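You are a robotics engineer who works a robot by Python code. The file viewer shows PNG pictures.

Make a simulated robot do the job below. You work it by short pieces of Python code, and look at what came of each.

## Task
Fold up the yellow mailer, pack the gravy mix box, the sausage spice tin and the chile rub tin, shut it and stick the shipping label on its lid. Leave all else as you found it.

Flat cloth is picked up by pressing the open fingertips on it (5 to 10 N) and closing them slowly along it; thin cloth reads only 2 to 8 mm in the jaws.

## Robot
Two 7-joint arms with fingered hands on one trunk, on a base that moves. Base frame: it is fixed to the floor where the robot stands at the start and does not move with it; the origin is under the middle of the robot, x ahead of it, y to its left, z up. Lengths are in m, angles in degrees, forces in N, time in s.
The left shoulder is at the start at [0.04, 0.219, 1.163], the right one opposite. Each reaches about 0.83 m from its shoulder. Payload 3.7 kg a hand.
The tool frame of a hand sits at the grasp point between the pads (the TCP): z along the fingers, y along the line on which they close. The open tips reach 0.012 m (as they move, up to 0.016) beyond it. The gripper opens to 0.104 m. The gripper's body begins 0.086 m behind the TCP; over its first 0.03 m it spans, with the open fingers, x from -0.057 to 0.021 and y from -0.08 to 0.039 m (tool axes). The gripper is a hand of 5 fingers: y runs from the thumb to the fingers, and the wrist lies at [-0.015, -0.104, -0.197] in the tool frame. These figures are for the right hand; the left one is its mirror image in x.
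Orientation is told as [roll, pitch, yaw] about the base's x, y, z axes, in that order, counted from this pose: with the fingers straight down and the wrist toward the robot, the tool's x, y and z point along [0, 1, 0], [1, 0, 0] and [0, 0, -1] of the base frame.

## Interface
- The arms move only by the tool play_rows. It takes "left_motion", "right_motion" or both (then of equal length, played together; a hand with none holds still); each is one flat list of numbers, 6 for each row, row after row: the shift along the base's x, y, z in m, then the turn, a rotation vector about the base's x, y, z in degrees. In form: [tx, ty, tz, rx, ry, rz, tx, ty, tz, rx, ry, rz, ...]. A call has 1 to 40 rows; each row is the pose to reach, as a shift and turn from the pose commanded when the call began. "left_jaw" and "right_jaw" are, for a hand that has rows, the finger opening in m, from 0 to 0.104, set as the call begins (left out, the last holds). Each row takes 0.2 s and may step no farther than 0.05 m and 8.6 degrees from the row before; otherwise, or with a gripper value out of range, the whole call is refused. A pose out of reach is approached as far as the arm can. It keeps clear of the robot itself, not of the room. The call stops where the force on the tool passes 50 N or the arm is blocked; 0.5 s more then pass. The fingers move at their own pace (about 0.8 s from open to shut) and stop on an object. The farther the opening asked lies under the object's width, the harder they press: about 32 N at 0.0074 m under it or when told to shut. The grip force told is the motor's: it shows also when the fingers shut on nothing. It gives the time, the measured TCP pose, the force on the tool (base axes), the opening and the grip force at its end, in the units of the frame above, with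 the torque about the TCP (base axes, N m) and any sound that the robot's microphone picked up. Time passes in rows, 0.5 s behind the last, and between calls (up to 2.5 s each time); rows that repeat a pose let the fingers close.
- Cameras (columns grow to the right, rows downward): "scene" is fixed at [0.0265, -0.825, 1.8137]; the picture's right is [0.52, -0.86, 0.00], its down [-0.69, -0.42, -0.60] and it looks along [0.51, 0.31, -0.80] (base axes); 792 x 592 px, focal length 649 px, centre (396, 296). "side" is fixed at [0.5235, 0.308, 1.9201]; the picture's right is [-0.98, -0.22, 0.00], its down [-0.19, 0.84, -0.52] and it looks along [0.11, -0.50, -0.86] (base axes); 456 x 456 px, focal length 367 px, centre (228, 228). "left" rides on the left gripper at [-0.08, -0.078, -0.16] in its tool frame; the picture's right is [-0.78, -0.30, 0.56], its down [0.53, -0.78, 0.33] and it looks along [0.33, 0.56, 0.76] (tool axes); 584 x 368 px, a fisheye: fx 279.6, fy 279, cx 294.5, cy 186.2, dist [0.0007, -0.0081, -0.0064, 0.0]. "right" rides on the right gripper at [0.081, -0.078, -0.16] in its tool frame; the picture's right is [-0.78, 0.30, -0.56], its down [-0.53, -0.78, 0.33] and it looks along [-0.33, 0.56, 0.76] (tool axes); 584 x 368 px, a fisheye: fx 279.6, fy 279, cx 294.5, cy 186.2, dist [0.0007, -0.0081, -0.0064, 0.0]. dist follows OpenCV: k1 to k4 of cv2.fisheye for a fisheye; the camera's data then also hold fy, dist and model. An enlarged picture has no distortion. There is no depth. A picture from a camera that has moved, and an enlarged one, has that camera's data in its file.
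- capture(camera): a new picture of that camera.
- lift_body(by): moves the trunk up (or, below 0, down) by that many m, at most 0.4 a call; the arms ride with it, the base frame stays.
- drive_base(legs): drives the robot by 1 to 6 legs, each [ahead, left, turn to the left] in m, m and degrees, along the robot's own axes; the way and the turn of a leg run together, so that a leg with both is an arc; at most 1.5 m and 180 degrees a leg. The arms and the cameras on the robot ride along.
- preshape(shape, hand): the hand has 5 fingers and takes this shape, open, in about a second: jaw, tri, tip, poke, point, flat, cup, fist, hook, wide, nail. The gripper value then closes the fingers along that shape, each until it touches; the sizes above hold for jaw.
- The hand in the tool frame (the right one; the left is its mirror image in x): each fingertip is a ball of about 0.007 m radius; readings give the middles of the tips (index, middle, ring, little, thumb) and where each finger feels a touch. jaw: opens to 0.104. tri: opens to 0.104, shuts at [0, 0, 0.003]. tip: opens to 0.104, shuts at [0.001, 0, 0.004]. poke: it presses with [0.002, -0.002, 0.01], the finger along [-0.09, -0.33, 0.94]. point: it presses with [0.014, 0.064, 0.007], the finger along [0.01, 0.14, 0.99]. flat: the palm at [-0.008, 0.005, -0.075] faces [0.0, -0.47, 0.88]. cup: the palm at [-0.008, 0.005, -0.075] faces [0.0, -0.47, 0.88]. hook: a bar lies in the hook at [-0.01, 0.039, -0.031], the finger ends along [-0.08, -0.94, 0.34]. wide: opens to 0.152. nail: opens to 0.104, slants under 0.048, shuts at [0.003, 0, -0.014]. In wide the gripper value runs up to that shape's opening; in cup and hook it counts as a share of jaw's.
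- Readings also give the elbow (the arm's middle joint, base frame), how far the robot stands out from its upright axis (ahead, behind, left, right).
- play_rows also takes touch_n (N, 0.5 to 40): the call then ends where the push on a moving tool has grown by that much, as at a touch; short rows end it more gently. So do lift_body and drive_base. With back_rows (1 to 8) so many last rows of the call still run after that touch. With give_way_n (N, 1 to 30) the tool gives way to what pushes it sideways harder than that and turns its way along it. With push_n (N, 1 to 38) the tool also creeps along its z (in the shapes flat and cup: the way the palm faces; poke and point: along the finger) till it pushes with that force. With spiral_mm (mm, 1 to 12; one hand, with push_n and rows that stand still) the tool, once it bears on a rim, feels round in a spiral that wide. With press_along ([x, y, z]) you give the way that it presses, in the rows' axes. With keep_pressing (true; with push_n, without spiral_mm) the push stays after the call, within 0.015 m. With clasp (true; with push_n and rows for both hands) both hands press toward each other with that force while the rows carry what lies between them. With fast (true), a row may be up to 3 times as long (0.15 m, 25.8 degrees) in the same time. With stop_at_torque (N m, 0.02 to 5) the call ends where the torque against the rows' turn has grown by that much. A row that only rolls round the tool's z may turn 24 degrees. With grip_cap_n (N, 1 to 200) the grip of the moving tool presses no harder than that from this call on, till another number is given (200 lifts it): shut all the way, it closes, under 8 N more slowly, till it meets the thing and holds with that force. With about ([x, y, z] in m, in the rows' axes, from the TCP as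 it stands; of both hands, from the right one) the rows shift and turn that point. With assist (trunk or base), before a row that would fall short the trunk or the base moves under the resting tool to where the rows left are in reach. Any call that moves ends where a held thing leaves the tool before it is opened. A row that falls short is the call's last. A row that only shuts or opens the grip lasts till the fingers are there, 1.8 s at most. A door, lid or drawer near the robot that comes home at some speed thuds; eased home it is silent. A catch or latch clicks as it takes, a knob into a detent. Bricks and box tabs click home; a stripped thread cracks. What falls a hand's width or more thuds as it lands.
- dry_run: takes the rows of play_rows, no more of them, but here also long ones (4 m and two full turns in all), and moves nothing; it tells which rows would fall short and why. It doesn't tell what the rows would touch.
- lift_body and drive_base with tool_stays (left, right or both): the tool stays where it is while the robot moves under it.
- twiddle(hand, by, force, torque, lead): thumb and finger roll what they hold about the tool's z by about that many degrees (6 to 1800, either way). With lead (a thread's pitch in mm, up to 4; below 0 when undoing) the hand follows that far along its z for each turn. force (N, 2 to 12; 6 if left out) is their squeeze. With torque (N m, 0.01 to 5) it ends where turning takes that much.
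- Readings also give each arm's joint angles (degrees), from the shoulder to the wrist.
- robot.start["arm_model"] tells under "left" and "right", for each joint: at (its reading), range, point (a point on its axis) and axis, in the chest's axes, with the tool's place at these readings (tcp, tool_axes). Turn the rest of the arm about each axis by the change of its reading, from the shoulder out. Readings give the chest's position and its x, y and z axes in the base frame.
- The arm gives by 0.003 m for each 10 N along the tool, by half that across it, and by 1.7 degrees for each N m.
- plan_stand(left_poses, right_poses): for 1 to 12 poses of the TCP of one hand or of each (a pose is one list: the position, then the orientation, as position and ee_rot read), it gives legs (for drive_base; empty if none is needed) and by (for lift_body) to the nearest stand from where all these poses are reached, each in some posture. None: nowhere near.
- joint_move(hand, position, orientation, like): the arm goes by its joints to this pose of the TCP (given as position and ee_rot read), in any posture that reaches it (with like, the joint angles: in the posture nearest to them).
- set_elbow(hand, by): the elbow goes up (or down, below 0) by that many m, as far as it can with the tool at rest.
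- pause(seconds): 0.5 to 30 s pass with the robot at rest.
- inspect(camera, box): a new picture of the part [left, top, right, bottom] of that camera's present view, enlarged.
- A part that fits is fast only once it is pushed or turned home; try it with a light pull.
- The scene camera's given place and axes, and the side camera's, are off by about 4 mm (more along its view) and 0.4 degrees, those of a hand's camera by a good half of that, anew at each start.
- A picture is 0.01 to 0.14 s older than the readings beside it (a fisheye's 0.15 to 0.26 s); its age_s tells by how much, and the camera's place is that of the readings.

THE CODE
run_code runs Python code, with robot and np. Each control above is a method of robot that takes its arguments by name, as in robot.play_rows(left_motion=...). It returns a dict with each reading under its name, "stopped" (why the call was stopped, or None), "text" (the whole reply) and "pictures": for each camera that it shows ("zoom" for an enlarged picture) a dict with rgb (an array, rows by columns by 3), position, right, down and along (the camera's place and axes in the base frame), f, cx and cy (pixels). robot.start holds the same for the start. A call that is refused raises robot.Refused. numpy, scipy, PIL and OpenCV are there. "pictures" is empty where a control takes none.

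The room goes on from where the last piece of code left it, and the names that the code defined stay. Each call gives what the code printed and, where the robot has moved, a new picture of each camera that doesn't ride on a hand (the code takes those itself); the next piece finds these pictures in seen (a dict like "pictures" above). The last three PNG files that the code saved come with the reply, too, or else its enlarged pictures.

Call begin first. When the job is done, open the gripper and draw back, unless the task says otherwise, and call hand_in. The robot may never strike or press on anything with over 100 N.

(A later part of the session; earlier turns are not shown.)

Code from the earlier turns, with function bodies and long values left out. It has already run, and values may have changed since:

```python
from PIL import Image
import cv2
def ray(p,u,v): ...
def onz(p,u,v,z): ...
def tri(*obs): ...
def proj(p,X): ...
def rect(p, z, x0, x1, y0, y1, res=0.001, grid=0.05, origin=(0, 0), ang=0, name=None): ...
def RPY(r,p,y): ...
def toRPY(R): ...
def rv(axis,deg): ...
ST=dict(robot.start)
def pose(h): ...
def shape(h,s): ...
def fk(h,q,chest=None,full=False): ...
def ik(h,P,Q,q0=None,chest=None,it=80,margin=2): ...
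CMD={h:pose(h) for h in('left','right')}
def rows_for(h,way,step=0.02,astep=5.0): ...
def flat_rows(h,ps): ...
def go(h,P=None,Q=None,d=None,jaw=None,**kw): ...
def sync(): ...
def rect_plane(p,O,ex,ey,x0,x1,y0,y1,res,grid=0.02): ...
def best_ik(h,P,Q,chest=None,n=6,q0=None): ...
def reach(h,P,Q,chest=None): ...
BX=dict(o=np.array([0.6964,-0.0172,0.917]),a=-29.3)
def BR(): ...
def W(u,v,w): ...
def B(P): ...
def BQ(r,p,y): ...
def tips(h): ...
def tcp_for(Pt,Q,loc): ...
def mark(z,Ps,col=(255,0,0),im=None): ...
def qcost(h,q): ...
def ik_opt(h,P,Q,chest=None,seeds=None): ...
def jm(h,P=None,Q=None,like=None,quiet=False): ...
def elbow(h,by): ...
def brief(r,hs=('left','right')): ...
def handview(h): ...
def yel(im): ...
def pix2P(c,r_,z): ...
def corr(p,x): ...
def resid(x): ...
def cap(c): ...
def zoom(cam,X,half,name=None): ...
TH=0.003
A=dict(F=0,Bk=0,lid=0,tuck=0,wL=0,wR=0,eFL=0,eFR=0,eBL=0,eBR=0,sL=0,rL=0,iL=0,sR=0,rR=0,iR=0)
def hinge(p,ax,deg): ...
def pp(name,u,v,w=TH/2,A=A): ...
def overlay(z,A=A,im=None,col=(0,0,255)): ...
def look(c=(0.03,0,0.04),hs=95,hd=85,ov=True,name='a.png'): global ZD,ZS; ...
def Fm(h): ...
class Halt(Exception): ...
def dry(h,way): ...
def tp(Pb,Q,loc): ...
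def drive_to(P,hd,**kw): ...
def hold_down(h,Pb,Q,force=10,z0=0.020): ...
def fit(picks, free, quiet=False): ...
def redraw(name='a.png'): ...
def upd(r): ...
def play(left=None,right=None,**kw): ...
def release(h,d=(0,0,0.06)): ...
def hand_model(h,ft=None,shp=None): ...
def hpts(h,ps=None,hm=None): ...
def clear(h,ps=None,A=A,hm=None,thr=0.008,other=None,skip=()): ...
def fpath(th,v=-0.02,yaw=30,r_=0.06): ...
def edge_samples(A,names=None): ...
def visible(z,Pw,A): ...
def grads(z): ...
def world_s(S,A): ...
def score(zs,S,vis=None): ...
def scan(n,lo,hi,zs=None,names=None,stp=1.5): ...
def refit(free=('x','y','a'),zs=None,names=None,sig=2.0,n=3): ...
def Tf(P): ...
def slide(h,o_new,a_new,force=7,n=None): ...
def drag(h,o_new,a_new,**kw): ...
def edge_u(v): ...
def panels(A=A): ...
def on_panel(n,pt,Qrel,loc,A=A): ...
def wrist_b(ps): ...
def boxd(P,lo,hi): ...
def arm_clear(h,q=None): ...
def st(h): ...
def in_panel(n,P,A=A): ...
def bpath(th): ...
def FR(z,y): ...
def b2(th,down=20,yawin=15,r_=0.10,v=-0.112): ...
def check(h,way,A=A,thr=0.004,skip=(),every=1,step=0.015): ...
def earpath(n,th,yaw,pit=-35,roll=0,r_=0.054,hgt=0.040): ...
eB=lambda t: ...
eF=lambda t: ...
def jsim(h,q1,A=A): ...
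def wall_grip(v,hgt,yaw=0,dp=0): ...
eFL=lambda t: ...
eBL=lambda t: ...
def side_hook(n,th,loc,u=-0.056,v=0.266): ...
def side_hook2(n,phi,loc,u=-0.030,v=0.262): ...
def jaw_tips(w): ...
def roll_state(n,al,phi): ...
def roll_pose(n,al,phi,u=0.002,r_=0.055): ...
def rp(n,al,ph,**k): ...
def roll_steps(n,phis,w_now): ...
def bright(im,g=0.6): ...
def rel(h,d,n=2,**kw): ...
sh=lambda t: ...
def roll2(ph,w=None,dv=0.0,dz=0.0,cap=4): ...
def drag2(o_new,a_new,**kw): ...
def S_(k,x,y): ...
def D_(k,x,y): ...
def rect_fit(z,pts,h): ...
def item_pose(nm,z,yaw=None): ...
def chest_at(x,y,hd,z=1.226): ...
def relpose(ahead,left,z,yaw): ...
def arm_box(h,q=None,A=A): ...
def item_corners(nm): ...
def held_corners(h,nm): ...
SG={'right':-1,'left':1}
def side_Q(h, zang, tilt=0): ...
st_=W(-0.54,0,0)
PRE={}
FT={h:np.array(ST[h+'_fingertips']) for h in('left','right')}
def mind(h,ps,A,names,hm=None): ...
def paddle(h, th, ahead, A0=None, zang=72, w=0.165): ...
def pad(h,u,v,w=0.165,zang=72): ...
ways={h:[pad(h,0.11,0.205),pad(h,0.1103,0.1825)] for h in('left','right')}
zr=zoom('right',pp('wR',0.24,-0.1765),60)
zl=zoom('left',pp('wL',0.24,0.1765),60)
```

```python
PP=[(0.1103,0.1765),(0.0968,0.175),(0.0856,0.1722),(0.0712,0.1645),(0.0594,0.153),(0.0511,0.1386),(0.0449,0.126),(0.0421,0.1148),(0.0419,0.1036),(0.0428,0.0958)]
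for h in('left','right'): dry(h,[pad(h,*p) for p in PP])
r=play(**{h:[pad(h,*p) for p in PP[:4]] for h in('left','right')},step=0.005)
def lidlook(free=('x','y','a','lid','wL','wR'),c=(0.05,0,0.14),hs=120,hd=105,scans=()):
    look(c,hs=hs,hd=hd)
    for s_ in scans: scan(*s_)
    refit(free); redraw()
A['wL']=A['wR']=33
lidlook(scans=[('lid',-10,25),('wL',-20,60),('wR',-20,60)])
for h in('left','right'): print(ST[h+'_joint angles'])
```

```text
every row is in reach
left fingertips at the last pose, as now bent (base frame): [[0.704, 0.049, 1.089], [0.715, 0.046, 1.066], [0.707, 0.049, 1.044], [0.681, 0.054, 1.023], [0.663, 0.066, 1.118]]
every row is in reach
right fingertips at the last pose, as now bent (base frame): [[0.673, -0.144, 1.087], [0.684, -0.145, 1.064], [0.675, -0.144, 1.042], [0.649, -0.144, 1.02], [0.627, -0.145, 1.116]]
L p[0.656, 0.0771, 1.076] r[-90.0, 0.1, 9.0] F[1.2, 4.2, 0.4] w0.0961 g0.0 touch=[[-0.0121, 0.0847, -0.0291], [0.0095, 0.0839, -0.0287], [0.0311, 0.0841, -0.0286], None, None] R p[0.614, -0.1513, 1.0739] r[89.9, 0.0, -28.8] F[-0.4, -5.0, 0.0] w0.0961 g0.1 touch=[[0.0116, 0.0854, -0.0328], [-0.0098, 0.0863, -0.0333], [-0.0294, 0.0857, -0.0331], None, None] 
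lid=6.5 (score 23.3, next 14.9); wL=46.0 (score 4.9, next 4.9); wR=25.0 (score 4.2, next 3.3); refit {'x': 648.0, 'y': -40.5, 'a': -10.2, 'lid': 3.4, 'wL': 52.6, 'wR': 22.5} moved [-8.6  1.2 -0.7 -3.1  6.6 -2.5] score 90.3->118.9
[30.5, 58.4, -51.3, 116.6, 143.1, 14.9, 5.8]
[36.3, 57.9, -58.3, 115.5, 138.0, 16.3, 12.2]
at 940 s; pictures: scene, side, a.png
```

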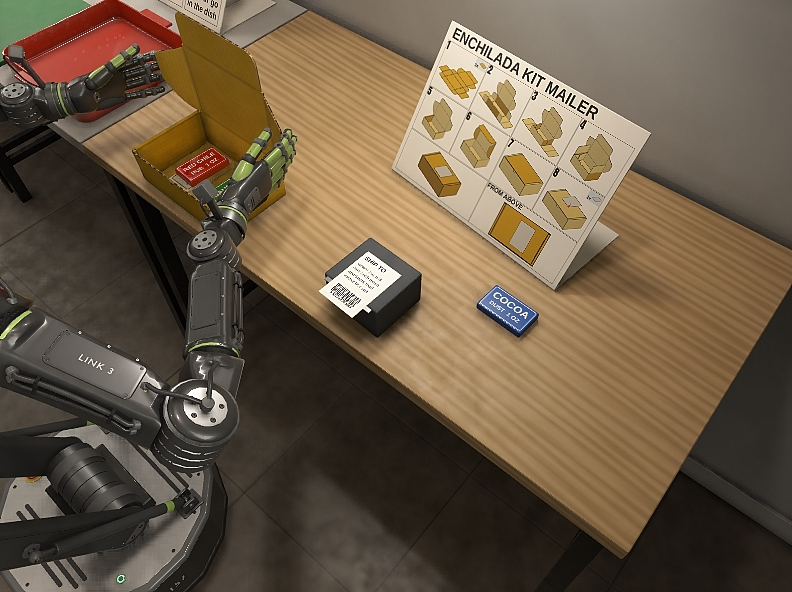

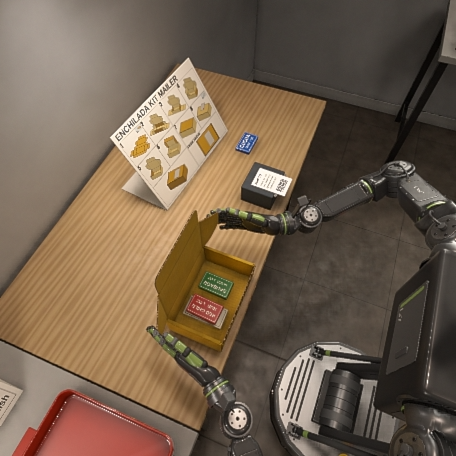

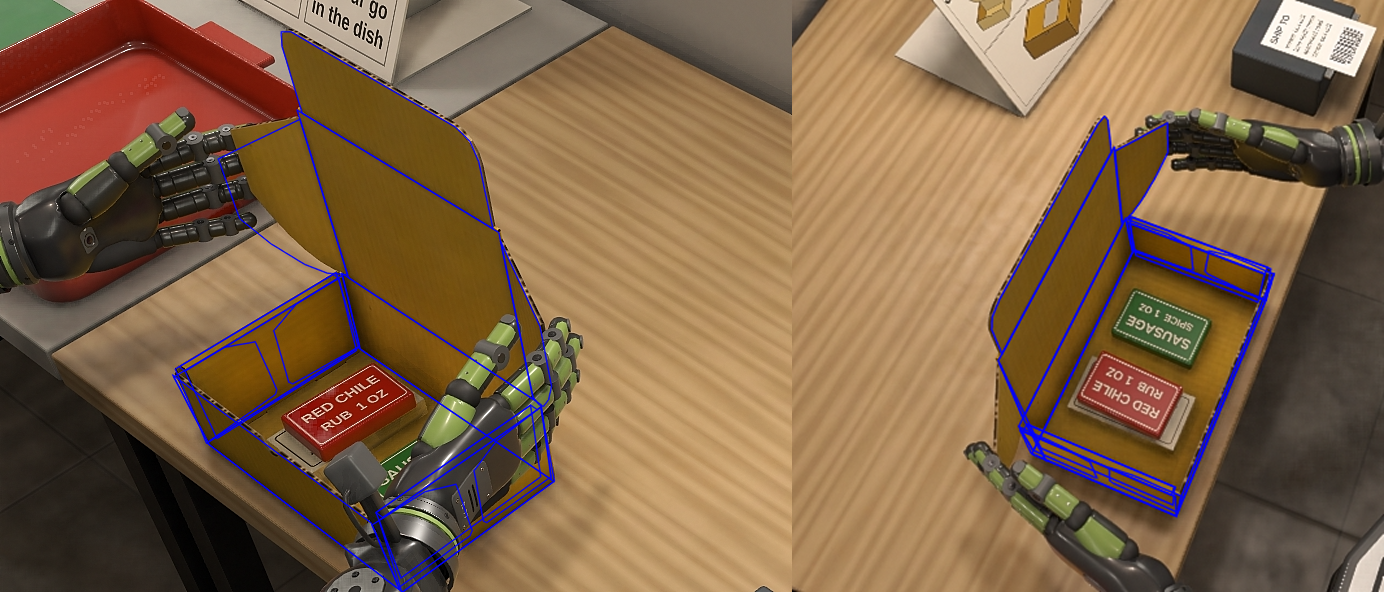

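```python
A['wL']=22
def cur(h): P,Q=CMD[h]; t=B(P+Q@FT[h][1]); return t
print(cur('left'),cur('right'))
def sweep(ds,step=0.004,**kw):
    ways={h:[(CMD[h][0]+BR()@np.array([du,SG[h]*dv,0]),CMD[h][1]) for du,dv in ds] for h in('left','right')}
    return play(**ways,step=step,**kw)
r=sweep([(-0.010,-0.008),(-0.020,-0.020),(-0.027,-0.034)])
A['wL']=A['wR']=62
lidlook(free=('x','y','a','lid'))
scan('wL',30,90);scan('wR',30,90); refit(('x','y','a','lid','wL','wR')); redraw()
print(cur('left'),cur('right'))
```

```text
[0.0792 0.1651 0.165 ] [ 0.0806 -0.1638  0.165 ]
L p[0.621, 0.0455, 1.078] r[-90.1, 0.2, 8.4] F[1.1, 1.7, -0.4] w0.0001 g0.1 touch=[[-0.0126, 0.0937, -0.0208], None, [0.0336, 0.0942, -0.0204], None, None] R p[0.5946, -0.1133, 1.0755] r[90.0, 0.1, -28.3] F[-0.2, -1.7, 0.4] w0.0000 g0.0 touch=[[0.0112, 0.0767, -0.0276], [-0.0096, 0.0872, -0.0222], None, None, None] 
refit {'x': 649.2, 'y': -41.0, 'a': -9.8, 'lid': 0.6} moved [ 1.2 -0.4  1.3 -2.8] score 82.3->101.5
wL=72.0 (score 6.9, next 6.1); wR=70.5 (score 8.0, next 6.7); refit {'x': 649.1, 'y': -41.1, 'a': -9.8, 'lid': 0.6, 'wL': 70.8, 'wR': 70.9} moved [-0.1 -0.1 -0.1 -0.  -1.2  0.4] score 104.4->104.5
[0.0519 0.1311 0.165 ] [ 0.0514 -0.1299  0.165 ]
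at 943 s; pictures: scene, side, a.png
```

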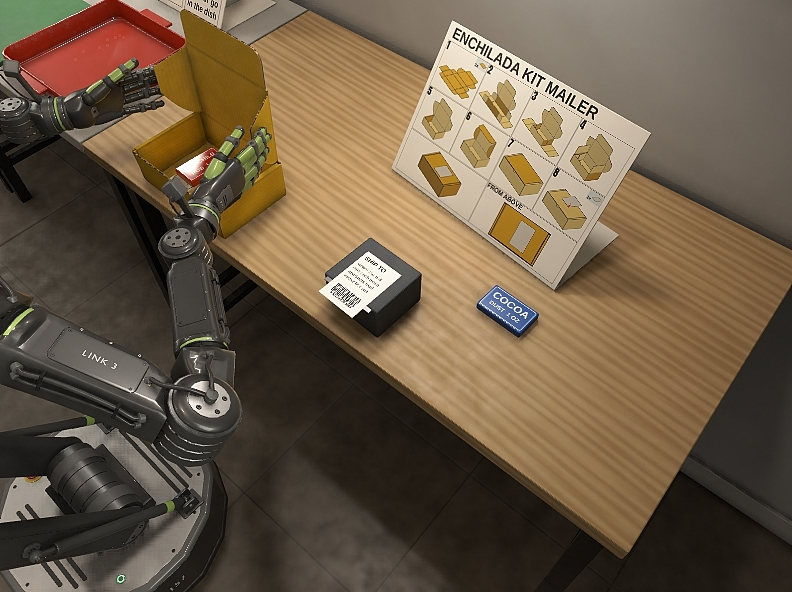

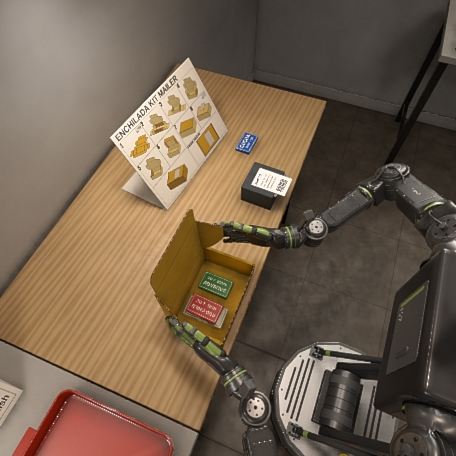

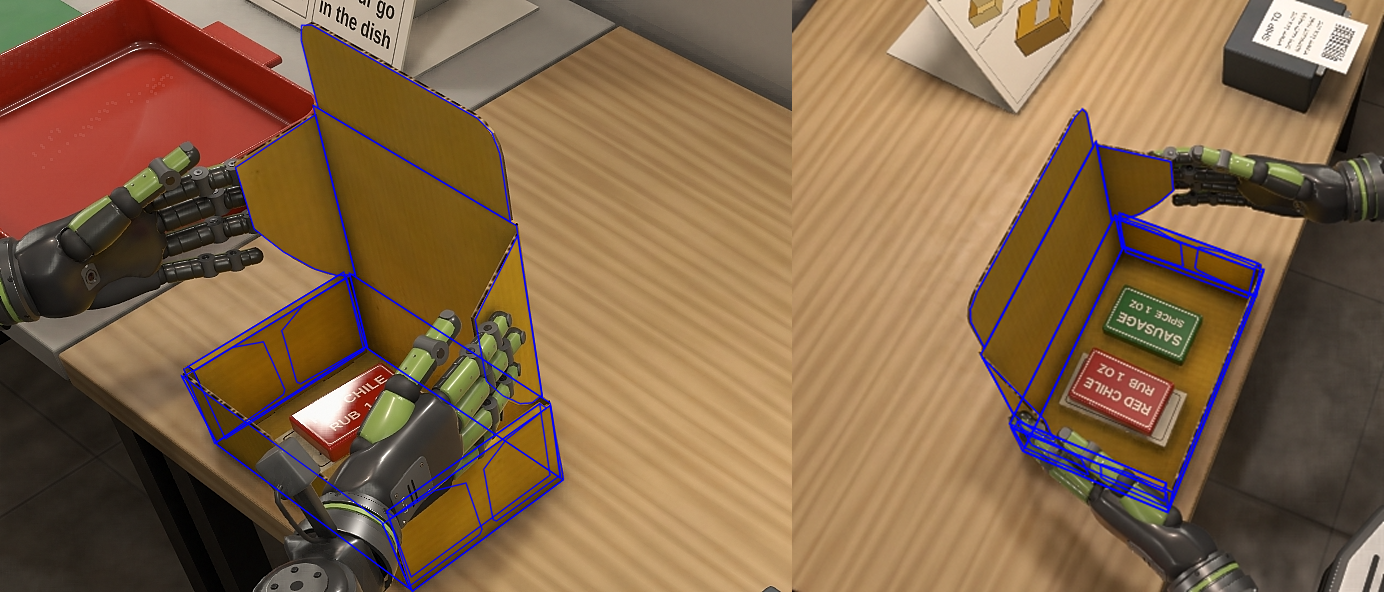

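```python
r=sweep([(-0.004,-0.010),(-0.007,-0.020),(-0.0075,-0.029)])
A['wL']=A['wR']=108
lidlook(free=('x','y','a','lid'))
scan('wL',85,130);scan('wR',85,130); refit(('x','y','a','lid','wL','wR')); redraw()
print(cur('left'),cur('right'))
for h,wn in(('left','wL'),('right','wR')): print(np.array([in_panel(wn,t) for t in tips(h)]).round(4)[:3],ST[h+'_joint angles'])
```

```text
L p[0.6076, 0.0199, 1.0771] r[-90.2, 0.1, 8.6] F[1.1, 3.0, -1.1] w0.0962 g0.0 touch=[None, [0.0118, 0.1073, -0.0157], None, None, None] R p[0.592, -0.0836, 1.0749] r[90.0, 0.1, -28.7] F[-0.8, -2.8, -1.0] w0.0000 g0.1 touch=[None, [-0.0116, 0.1079, -0.0161], None, None, None] 
refit {'x': 648.5, 'y': -40.5, 'a': -9.7, 'lid': 2.3} moved [-0.7  0.5  0.2  1.7] score 97.4->110.5
wL=106.0 (score 8.2, next 6.6); wR=109.0 (score 7.1, next 6.2); refit {'x': 648.5, 'y': -40.6, 'a': -9.7, 'lid': 2.3, 'wL': 105.9, 'wR': 109.2} moved [ 0.  -0.  -0.   0.  -0.1  0.2] score 111.0->111.0
[0.0452 0.1017 0.165 ] [ 0.0445 -0.1013  0.165 ]
[[ 0.2654  0.1579 -0.0087]
 [ 0.242   0.1456 -0.0057]
 [ 0.2198  0.1558 -0.0072]] [34.6, 52.9, -61.3, 124.1, 147.0, 28.5, -3.0]
[[ 0.2624 -0.1555 -0.0103]
 [ 0.24   -0.1437 -0.007 ]
 [ 0.2179 -0.1544 -0.0099]] [39.6, 52.0, -66.9, 122.6, 144.9, 29.5, 0.6]
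at 946 s; pictures: scene, side, a.png
```

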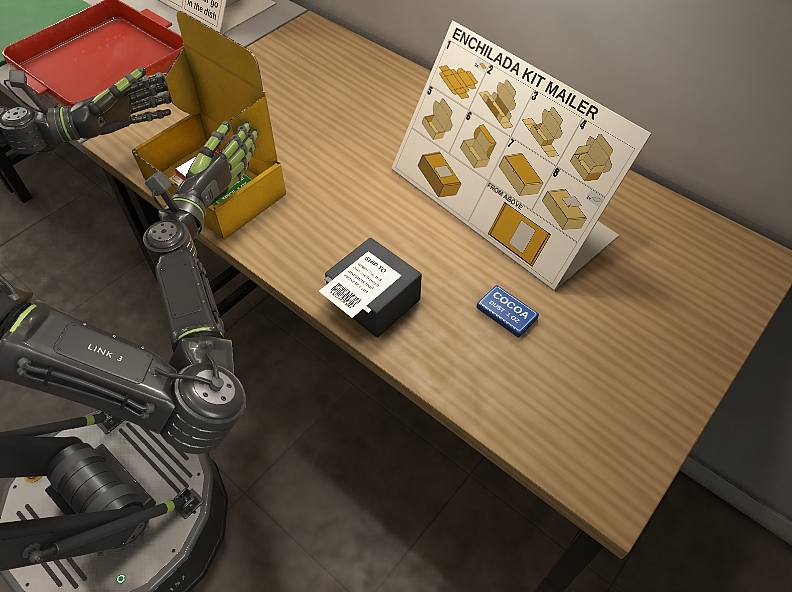

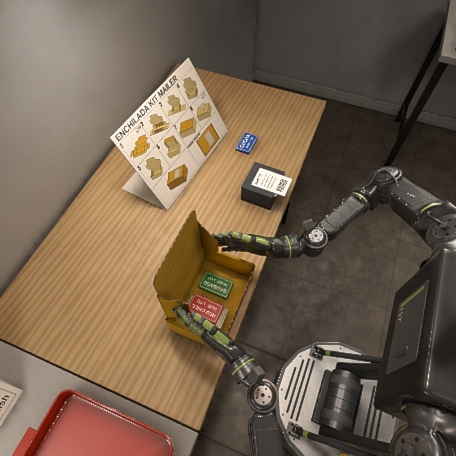

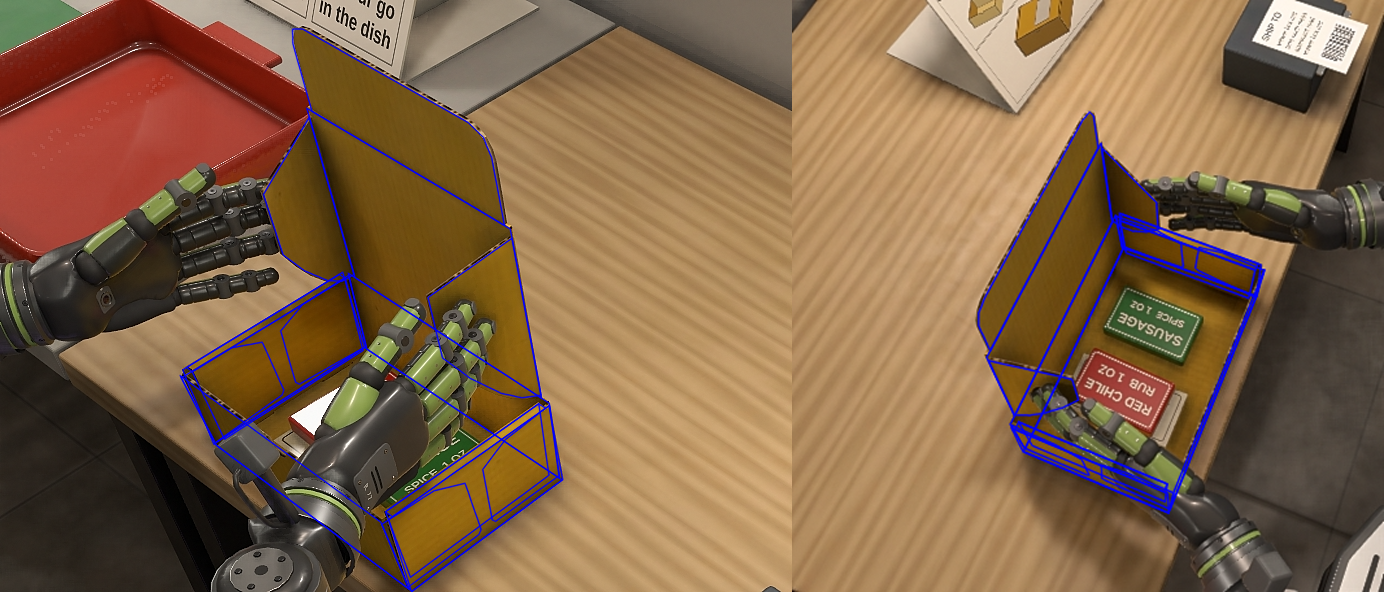

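```python
r=sweep([(0.001,-0.005),(0.003,-0.011)],step=0.003)
A['wL']=A['wR']=124
lidlook(free=('x','y','a','lid'))
scan('wL',100,145);scan('wR',100,145); refit(('x','y','a','lid','wL','wR')); redraw()
print(cur('left'),cur('right'))
for h,wn in(('left','wL'),('right','wR')): print(np.array([in_panel(wn,t) for t in tips(h)]).round(4)[:3],ST[h+'_joint angles'])
```

```text
L p[0.6102, 0.0071, 1.0757] r[-90.1, 0.0, 8.7] F[-0.5, 3.6, 0.6] w0.0003 g0.0 touch=[None, [0.0102, 0.1073, -0.0147], None, None, None] R p[0.5966, -0.0729, 1.0748] r[90.0, 0.0, -28.7] F[-0.4, -3.5, 0.8] w0.0000 g0.0 touch=[None, [-0.0102, 0.1066, -0.0137], None, None, None] 
refit {'x': 648.7, 'y': -40.6, 'a': -9.8, 'lid': -0.5} moved [ 0.2 -0.  -0.1 -2.8] score 90.4->106.8
wL=124.0 (score 6.9, next 5.4); wR=125.5 (score 6.3, next 5.8); refit {'x': 648.7, 'y': -40.7, 'a': -9.8, 'lid': -0.5, 'wL': 123.4, 'wR': 125.7} moved [-0.  -0.1 -0.2 -0.  -0.6  0.2] score 107.2->107.2
[0.0479 0.0908 0.165 ] [ 0.0474 -0.0902  0.165 ]
[[ 0.2613  0.1604 -0.0115]
 [ 0.2401  0.1501 -0.0051]
 [ 0.2165  0.1572 -0.0104]] [36.0, 50.8, -62.7, 123.3, 148.0, 29.9, -4.5]
[[ 0.2602 -0.1592 -0.015 ]
 [ 0.239  -0.1506 -0.0059]
 [ 0.2158 -0.1564 -0.013 ]] [40.7, 50.0, -68.1, 122.0, 145.9, 30.8, -0.9]
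at 949 s; pictures: scene, side, a.png
```

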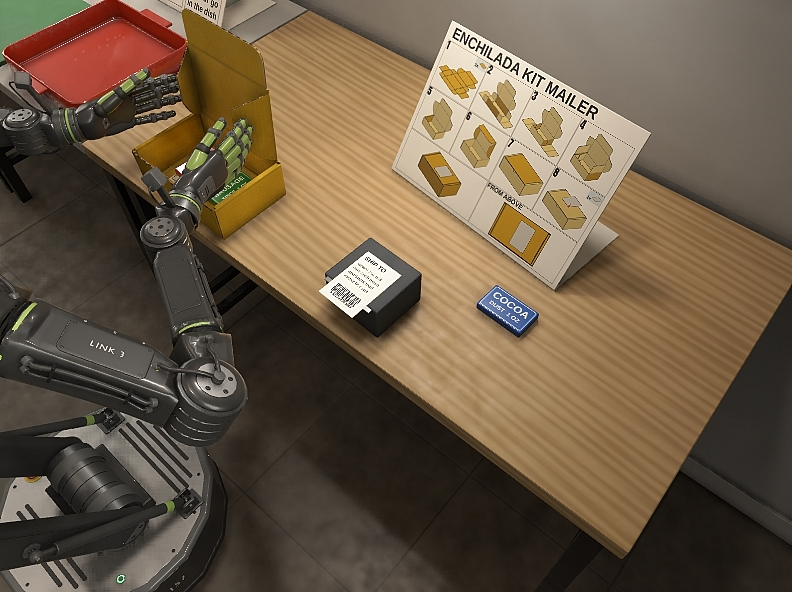

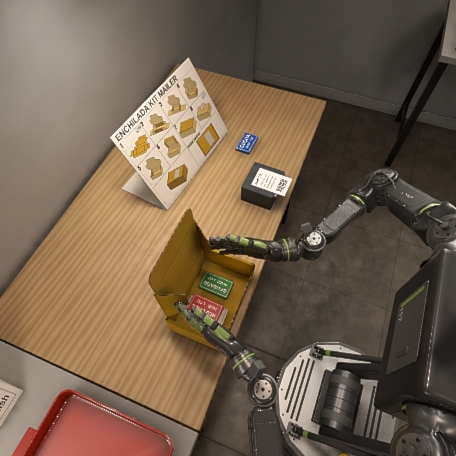

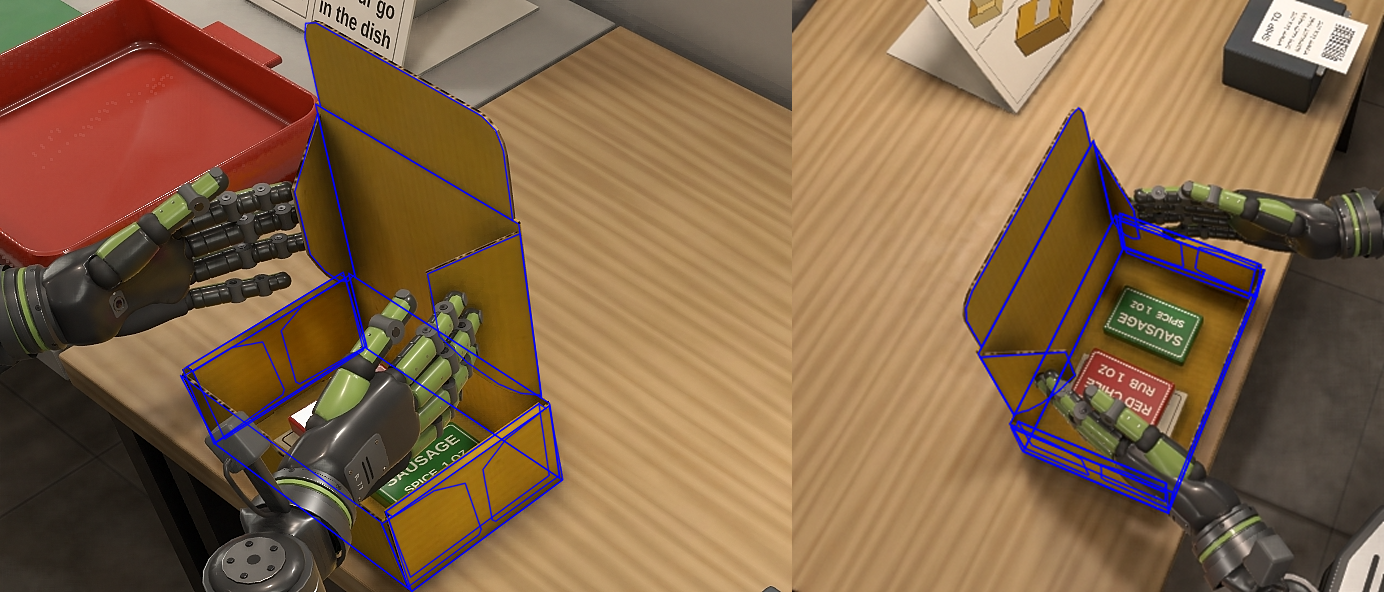

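```python
r=sweep([(-0.003,0.011),(-0.004,0.03),(-0.004,0.06)],step=0.005)
A['wL']=A['wR']=92
lidlook(free=('x','y','a','lid'))
scan('wL',70,115);scan('wR',70,115); refit(('x','y','a','lid','wL','wR')); redraw()
z=zoom('side',W(0.05,0,0.15),62); Image.fromarray(cv2.resize(z['rgb'],None,fx=1.6,fy=1.6,interpolation=cv2.INTER_CUBIC)).save('b.png')
```

```text
L p[0.6155, 0.0664, 1.0767] r[-90.1, 0.2, 8.0] F[-0.1, -0.1, 0.0] w0.0003 g0.0 R p[0.5832, -0.1307, 1.0755] r[90.0, 0.0, -28.0] F[-0.4, -0.1, 0.1] w0.0000 g0.1 
refit {'x': 648.3, 'y': -41.0, 'a': -9.7, 'lid': -0.9} moved [-0.3 -0.3  0.3 -0.3] score 112.0->112.9
wL=82.0 (score 8.5, next 6.9); wR=86.5 (score 7.5, next 5.9); refit {'x': 648.3, 'y': -40.9, 'a': -9.8, 'lid': -0.9, 'wL': 82.2, 'wR': 85.7} moved [-0.1  0.1 -0.3 -0.1  0.2 -0.8] score 116.2->116.3
at 952 s; pictures: scene, side, a.png, b.png
```

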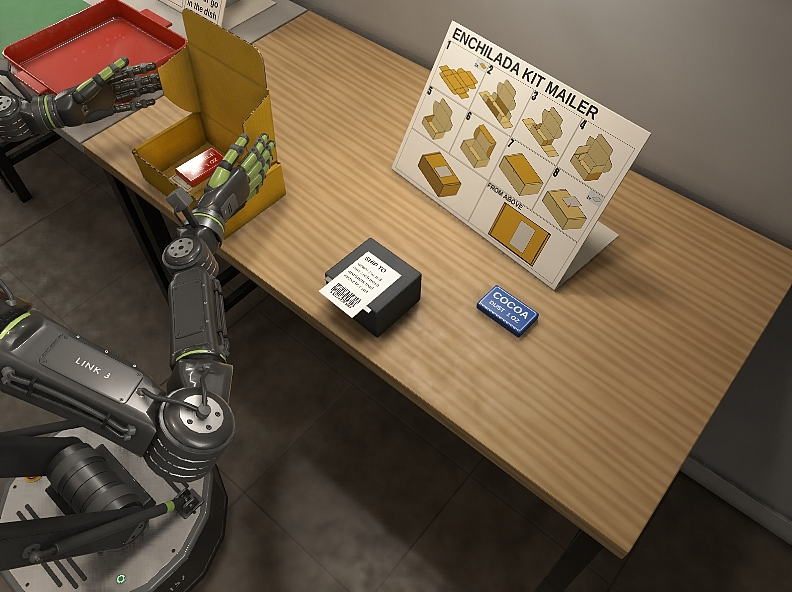

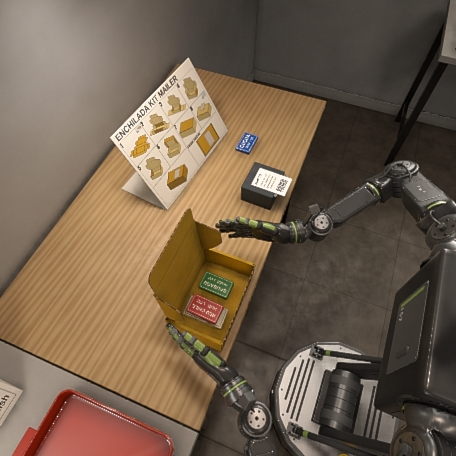

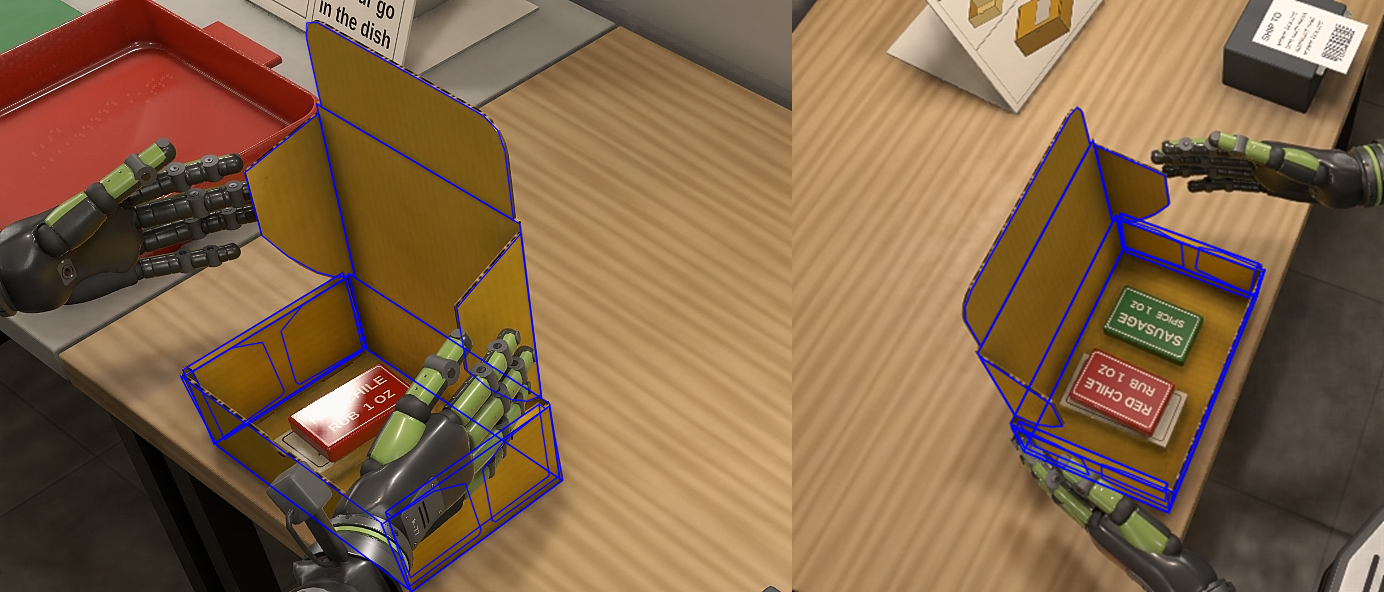

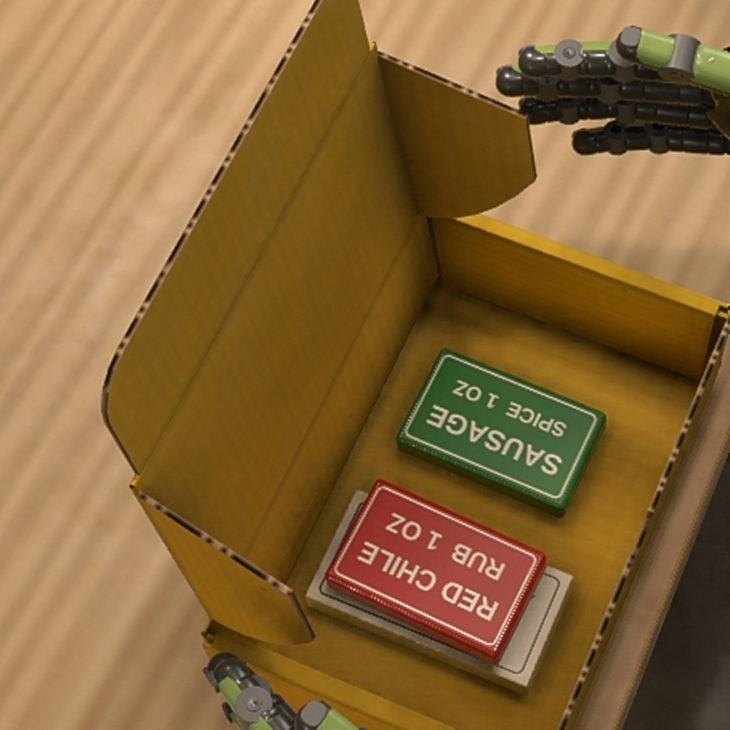

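```python
def wtip(h,th,d,w=-0.004,hgt=0.24):
    wn='wL' if h=='left' else 'wR'; A2=dict(A); A2[wn]=th
    P=pp(wn,hgt,SG[h]*(0.11+d),w,A=A2); Q=side_Q(h,72); return (P-Q@FT[h][1],Q)
seq={'left':[(78,0.033,-0.010),(85,0.033,-0.006),(100,0.033,-0.005),(112,0.034,-0.004),(124,0.036,-0.0035),(134,0.038,-0.003)],
     'right':[(80,0.033,-0.010),(88,0.033,-0.006),(100,0.033,-0.005),(112,0.034,-0.004),(123,0.036,-0.0035),(132,0.038,-0.003)]}
ways={h:[wtip(h,*s_) for s_ in seq[h]] for h in seq}
for h in ways: print([B(P+Q@FT[h][1]).round(4)[:2].tolist() for P,Q in ways[h]])
r=play(**{h:ways[h][:1] for h in ways},step=0.008)
r=play(**{h:ways[h][1:] for h in ways},step=0.004)
A['wL']=A['wR']=132
lidlook(free=('x','y','a','lid'))
scan('wL',110,150);scan('wR',110,150); refit(('x','y','a','lid','wL','wR')); redraw()
for h,wn in(('left','wL'),('right','wR')): print(np.array([in_panel(wn,t) for t in tips(h)]).round(4)[:3])
```

```text
[[0.0563, 0.1281], [0.054, 0.1203], [0.0526, 0.1107], [0.0526, 0.1024], [0.0535, 0.094], [0.0557, 0.0868]]
[[0.0557, -0.1271], [0.0535, -0.1186], [0.0526, -0.1107], [0.0526, -0.1024], [0.0533, -0.0946], [0.0549, -0.0879]]
L p[0.6224, 0.0409, 1.0777] r[-90.1, 0.2, 8.0] F[0.5, 0.6, 0.8] w0.0003 g0.0 R p[0.5973, -0.1076, 1.0758] r[90.0, 0.0, -28.0] F[-0.3, 0.3, -0.2] w0.0000 g0.1 
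L p[0.6162, 0.0013, 1.0779] r[-90.0, 0.0, 8.8] F[0.4, 3.2, 1.3] w0.0003 g0.0 touch=[None, [0.0108, 0.1101, -0.0172], None, None, None] R p[0.6029, -0.0698, 1.0755] r[89.9, 0.0, -28.1] F[-0.6, -3.5, 0.5] w0.0961 g0.1 touch=[None, [-0.0109, 0.1081, -0.0148], None, None, None] 
refit {'x': 649.9, 'y': -40.9, 'a': -9.9, 'lid': -3.5} moved [ 1.7  0.1 -0.3 -2.6] score 89.6->107.7
wL=129.5 (score 6.9, next 6.1); wR=138.5 (score 7.4, next 7.3); refit {'x': 649.7, 'y': -41.0, 'a': -10.0, 'lid': -3.6, 'wL': 128.9, 'wR': 138.9} moved [-0.2 -0.1 -0.1 -0.1 -0.6  0.4] score 110.2->110.3
[[ 0.2614  0.162  -0.0132]
 [ 0.2393  0.1494 -0.0063]
 [ 0.2167  0.156  -0.0103]]
[[ 0.2583 -0.1577 -0.0233]
 [ 0.2381 -0.1505 -0.012 ]
 [ 0.2145 -0.1544 -0.0183]]
at 956 s; pictures: scene, side, a.png
```

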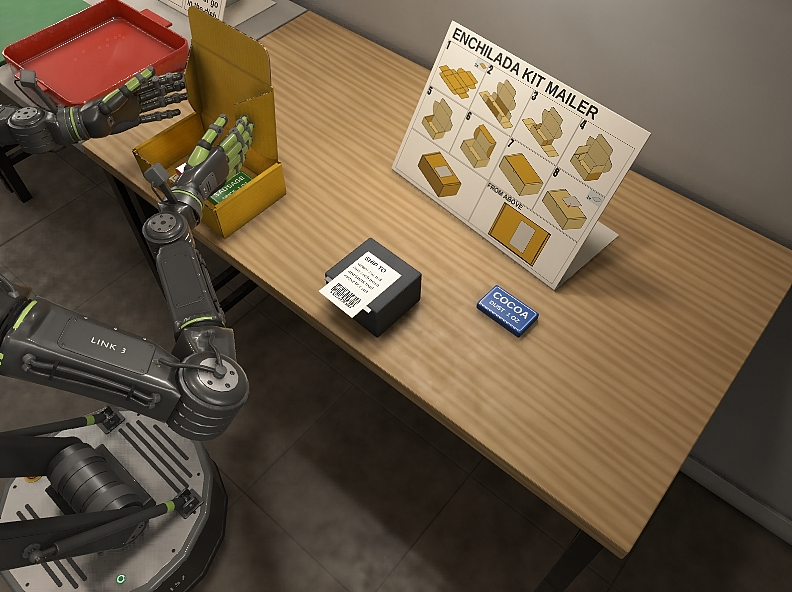

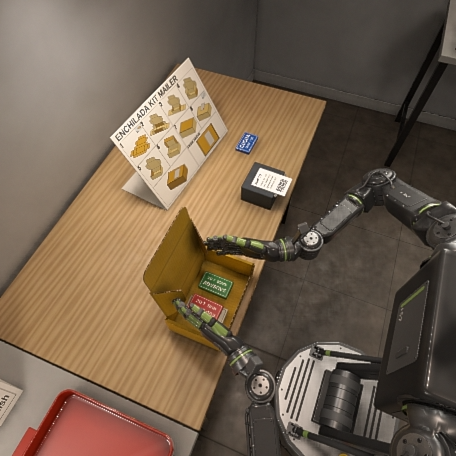

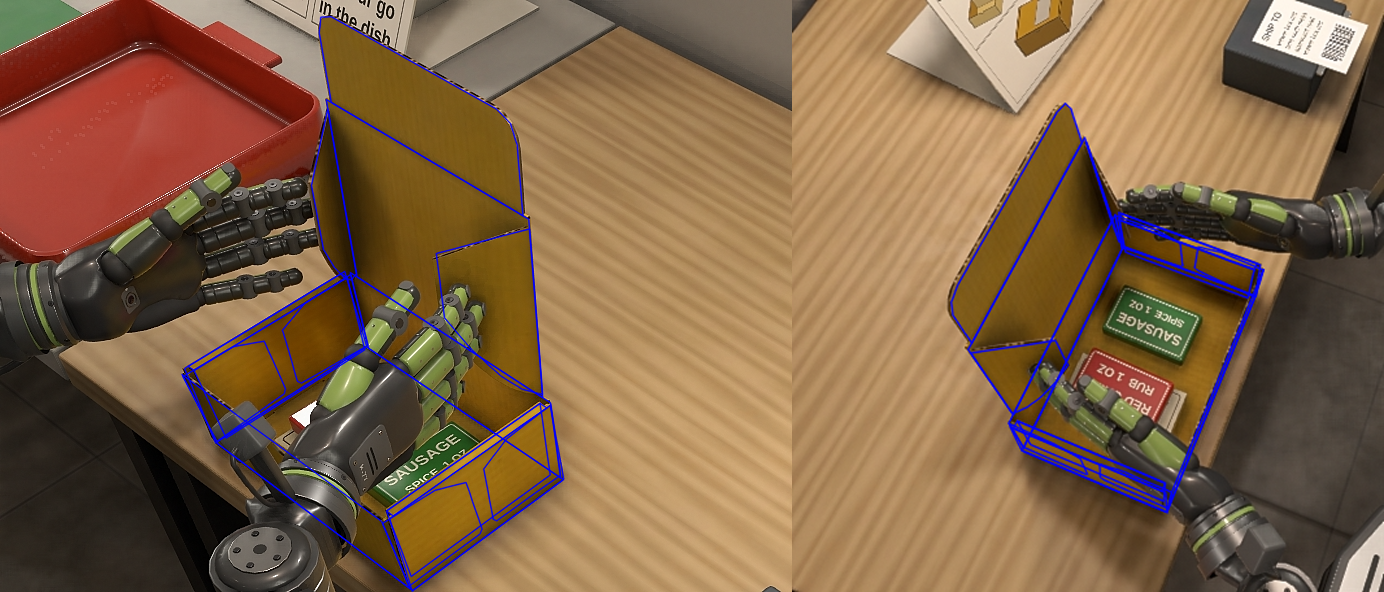

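```python
r=sweep([(0.002,-0.0045)],step=0.002,hold=3)
look((0.05,0,0.14),hs=120,hd=105); refit(('x','y','a','lid')); scan('wL',120,145); A['wR']=A['wL']; print(); 
for h,wn in(('left','wL'),('right','wR')): print(np.array([in_panel(wn,t) for t in tips(h)]).round(4)[1])
r=sweep([(-0.005,0.015),(-0.008,0.036),(-0.010,0.07)],step=0.005)
A['wL']=A['wR']=92;A['lid']=-1
lidlook(free=('x','y','a','lid'))
scan('wL',70,115);scan('wR',70,115); refit(('x','y','a','lid','wL','wR')); redraw()
```

```text
L p[0.6169, -0.0044, 1.0784] r[-90.0, 0.1, 8.4] F[-0.4, 1.0, 0.8] w0.0003 g0.1 touch=[None, [0.011, 0.1084, -0.0132], None, None, None] R p[0.606, -0.0654, 1.0761] r[90.0, -0.1, -27.9] F[-0.3, -1.1, 0.3] w0.0961 g0.1 touch=[None, [-0.0109, 0.1075, -0.0136], None, None, None] 
refit {'x': 654.7, 'y': -43.0, 'a': -9.8, 'lid': -8.1} moved [ 5.  -2.   0.5 -4.5] score 65.0->99.2
wL=129.0 (score 7.5, next 7.0); 
[ 0.2356  0.1624 -0.0062]
[ 0.2346 -0.1635 -0.0053]
L p[0.6179, 0.0645, 1.0777] r[-90.0, 0.0, 8.1] F[0.5, 0.0, 0.6] w0.0003 g0.1 R p[0.5846, -0.1324, 1.0759] r[90.0, 0.1, -27.7] F[0.1, -0.3, -0.2] w0.0961 g0.1 
refit {'x': 665.4, 'y': -43.7, 'a': -8.6, 'lid': -1.5} moved [10.6 -0.7  3.5 -0.5] score 63.2->112.4
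wL=95.5 (score 8.4, next 6.5); wR=98.5 (score 7.9, next 6.4); refit {'x': 665.4, 'y': -43.6, 'a': -8.6, 'lid': -1.5, 'wL': 96.0, 'wR': 97.8} moved [-0.   0.1  0.   0.   0.5 -0.7] score 115.9->115.9
at 963 s; pictures: scene, side, a.png
```

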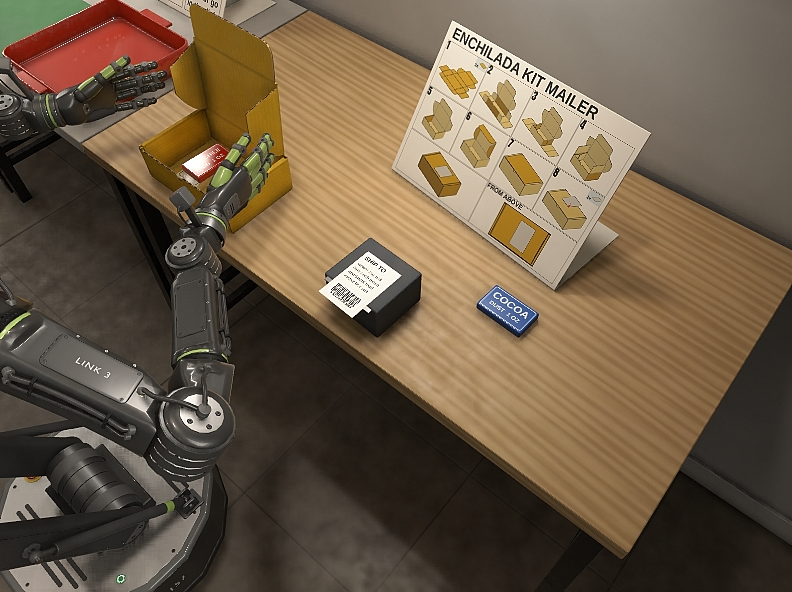

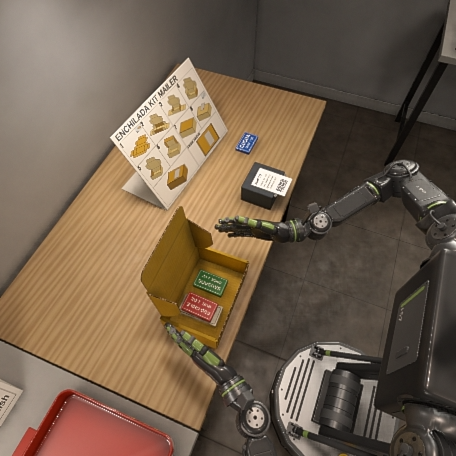

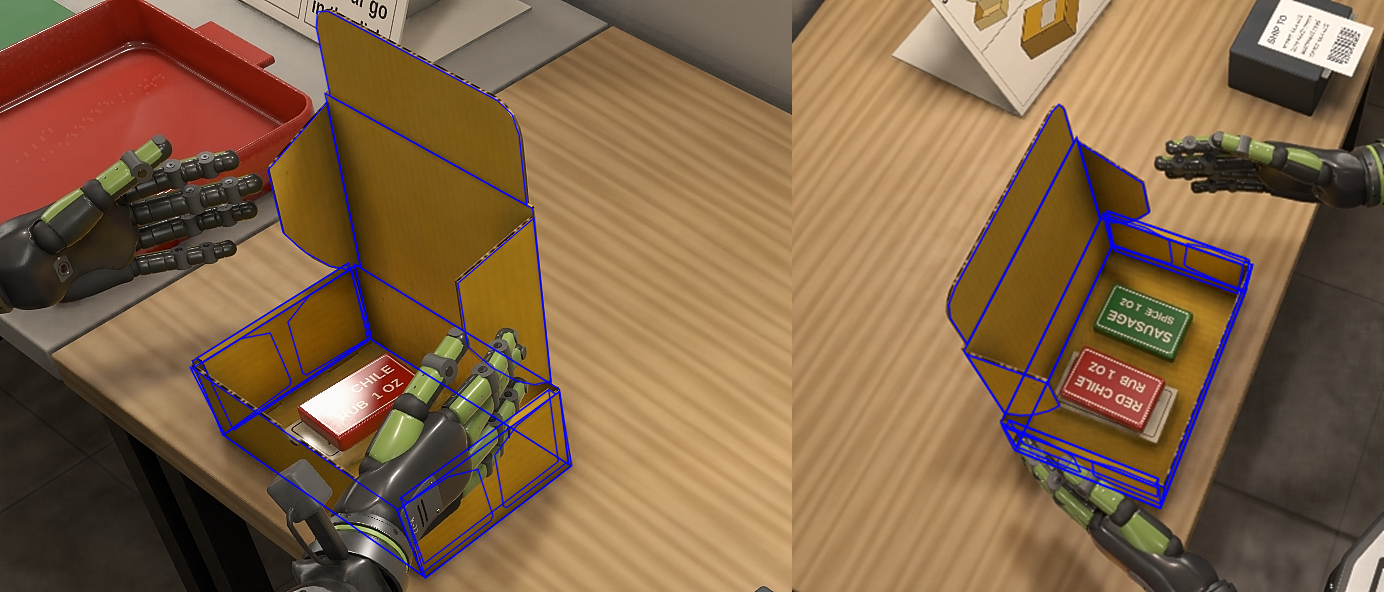

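```python
r=sweep([(-0.02,0.03),(-0.04,0.07)],step=0.015)
lidlook(free=('x','y','a','lid','Bk','F','tuck','wL','wR'),hs=115,hd=100)
Fi=B(pp('F',-0.154,0,TH)); H0=B(pp('lid',0.154,0,TH/2)); print('front inner top',Fi,'hinge',H0)
for t in (90,95,98,100,103,106):
    A2=dict(A);A2['tuck']=t
    for l in np.arange(40,90,0.25):
        A2['lid']=l; p=B(pp('tuck',0.376,0,0,A=A2))
        if p[2]<Fi[2]: print(t,'lid',l,'gap mm',round((p[0]-Fi[0])*1000,1)); break
```

```text
L p[0.589, 0.1388, 1.0787] r[-90.0, 0.1, 8.1] F[-0.6, -0.3, -0.3] w0.0003 g0.0 R p[0.5353, -0.1955, 1.0754] r[90.0, 0.1, -27.6] F[0.5, 0.1, -0.1] w0.0961 g0.0 
refit {'x': 665.2, 'y': -43.5, 'a': -8.7, 'lid': -1.5, 'Bk': 87.3, 'F': 85.4, 'tuck': 0.6, 'wL': 96.1, 'wR': 97.7} moved [-0.2  0.1 -0.2  0.  -0.1 -0.6  0.6  0.1 -0.1] score 124.2->124.6
front inner top [-0.0821 -0.      0.0779] hinge [ 0.0811 -0.      0.0779]
90 lid 68.0 gap mm -5.2
95 lid 67.25 gap mm 0.4
98 lid 66.75 gap mm 3.8
100 lid 66.5 gap mm 6.2
103 lid 66.0 gap mm 9.7
106 lid 65.75 gap mm 13.3
at 965 s; pictures: scene, side, a.png
```

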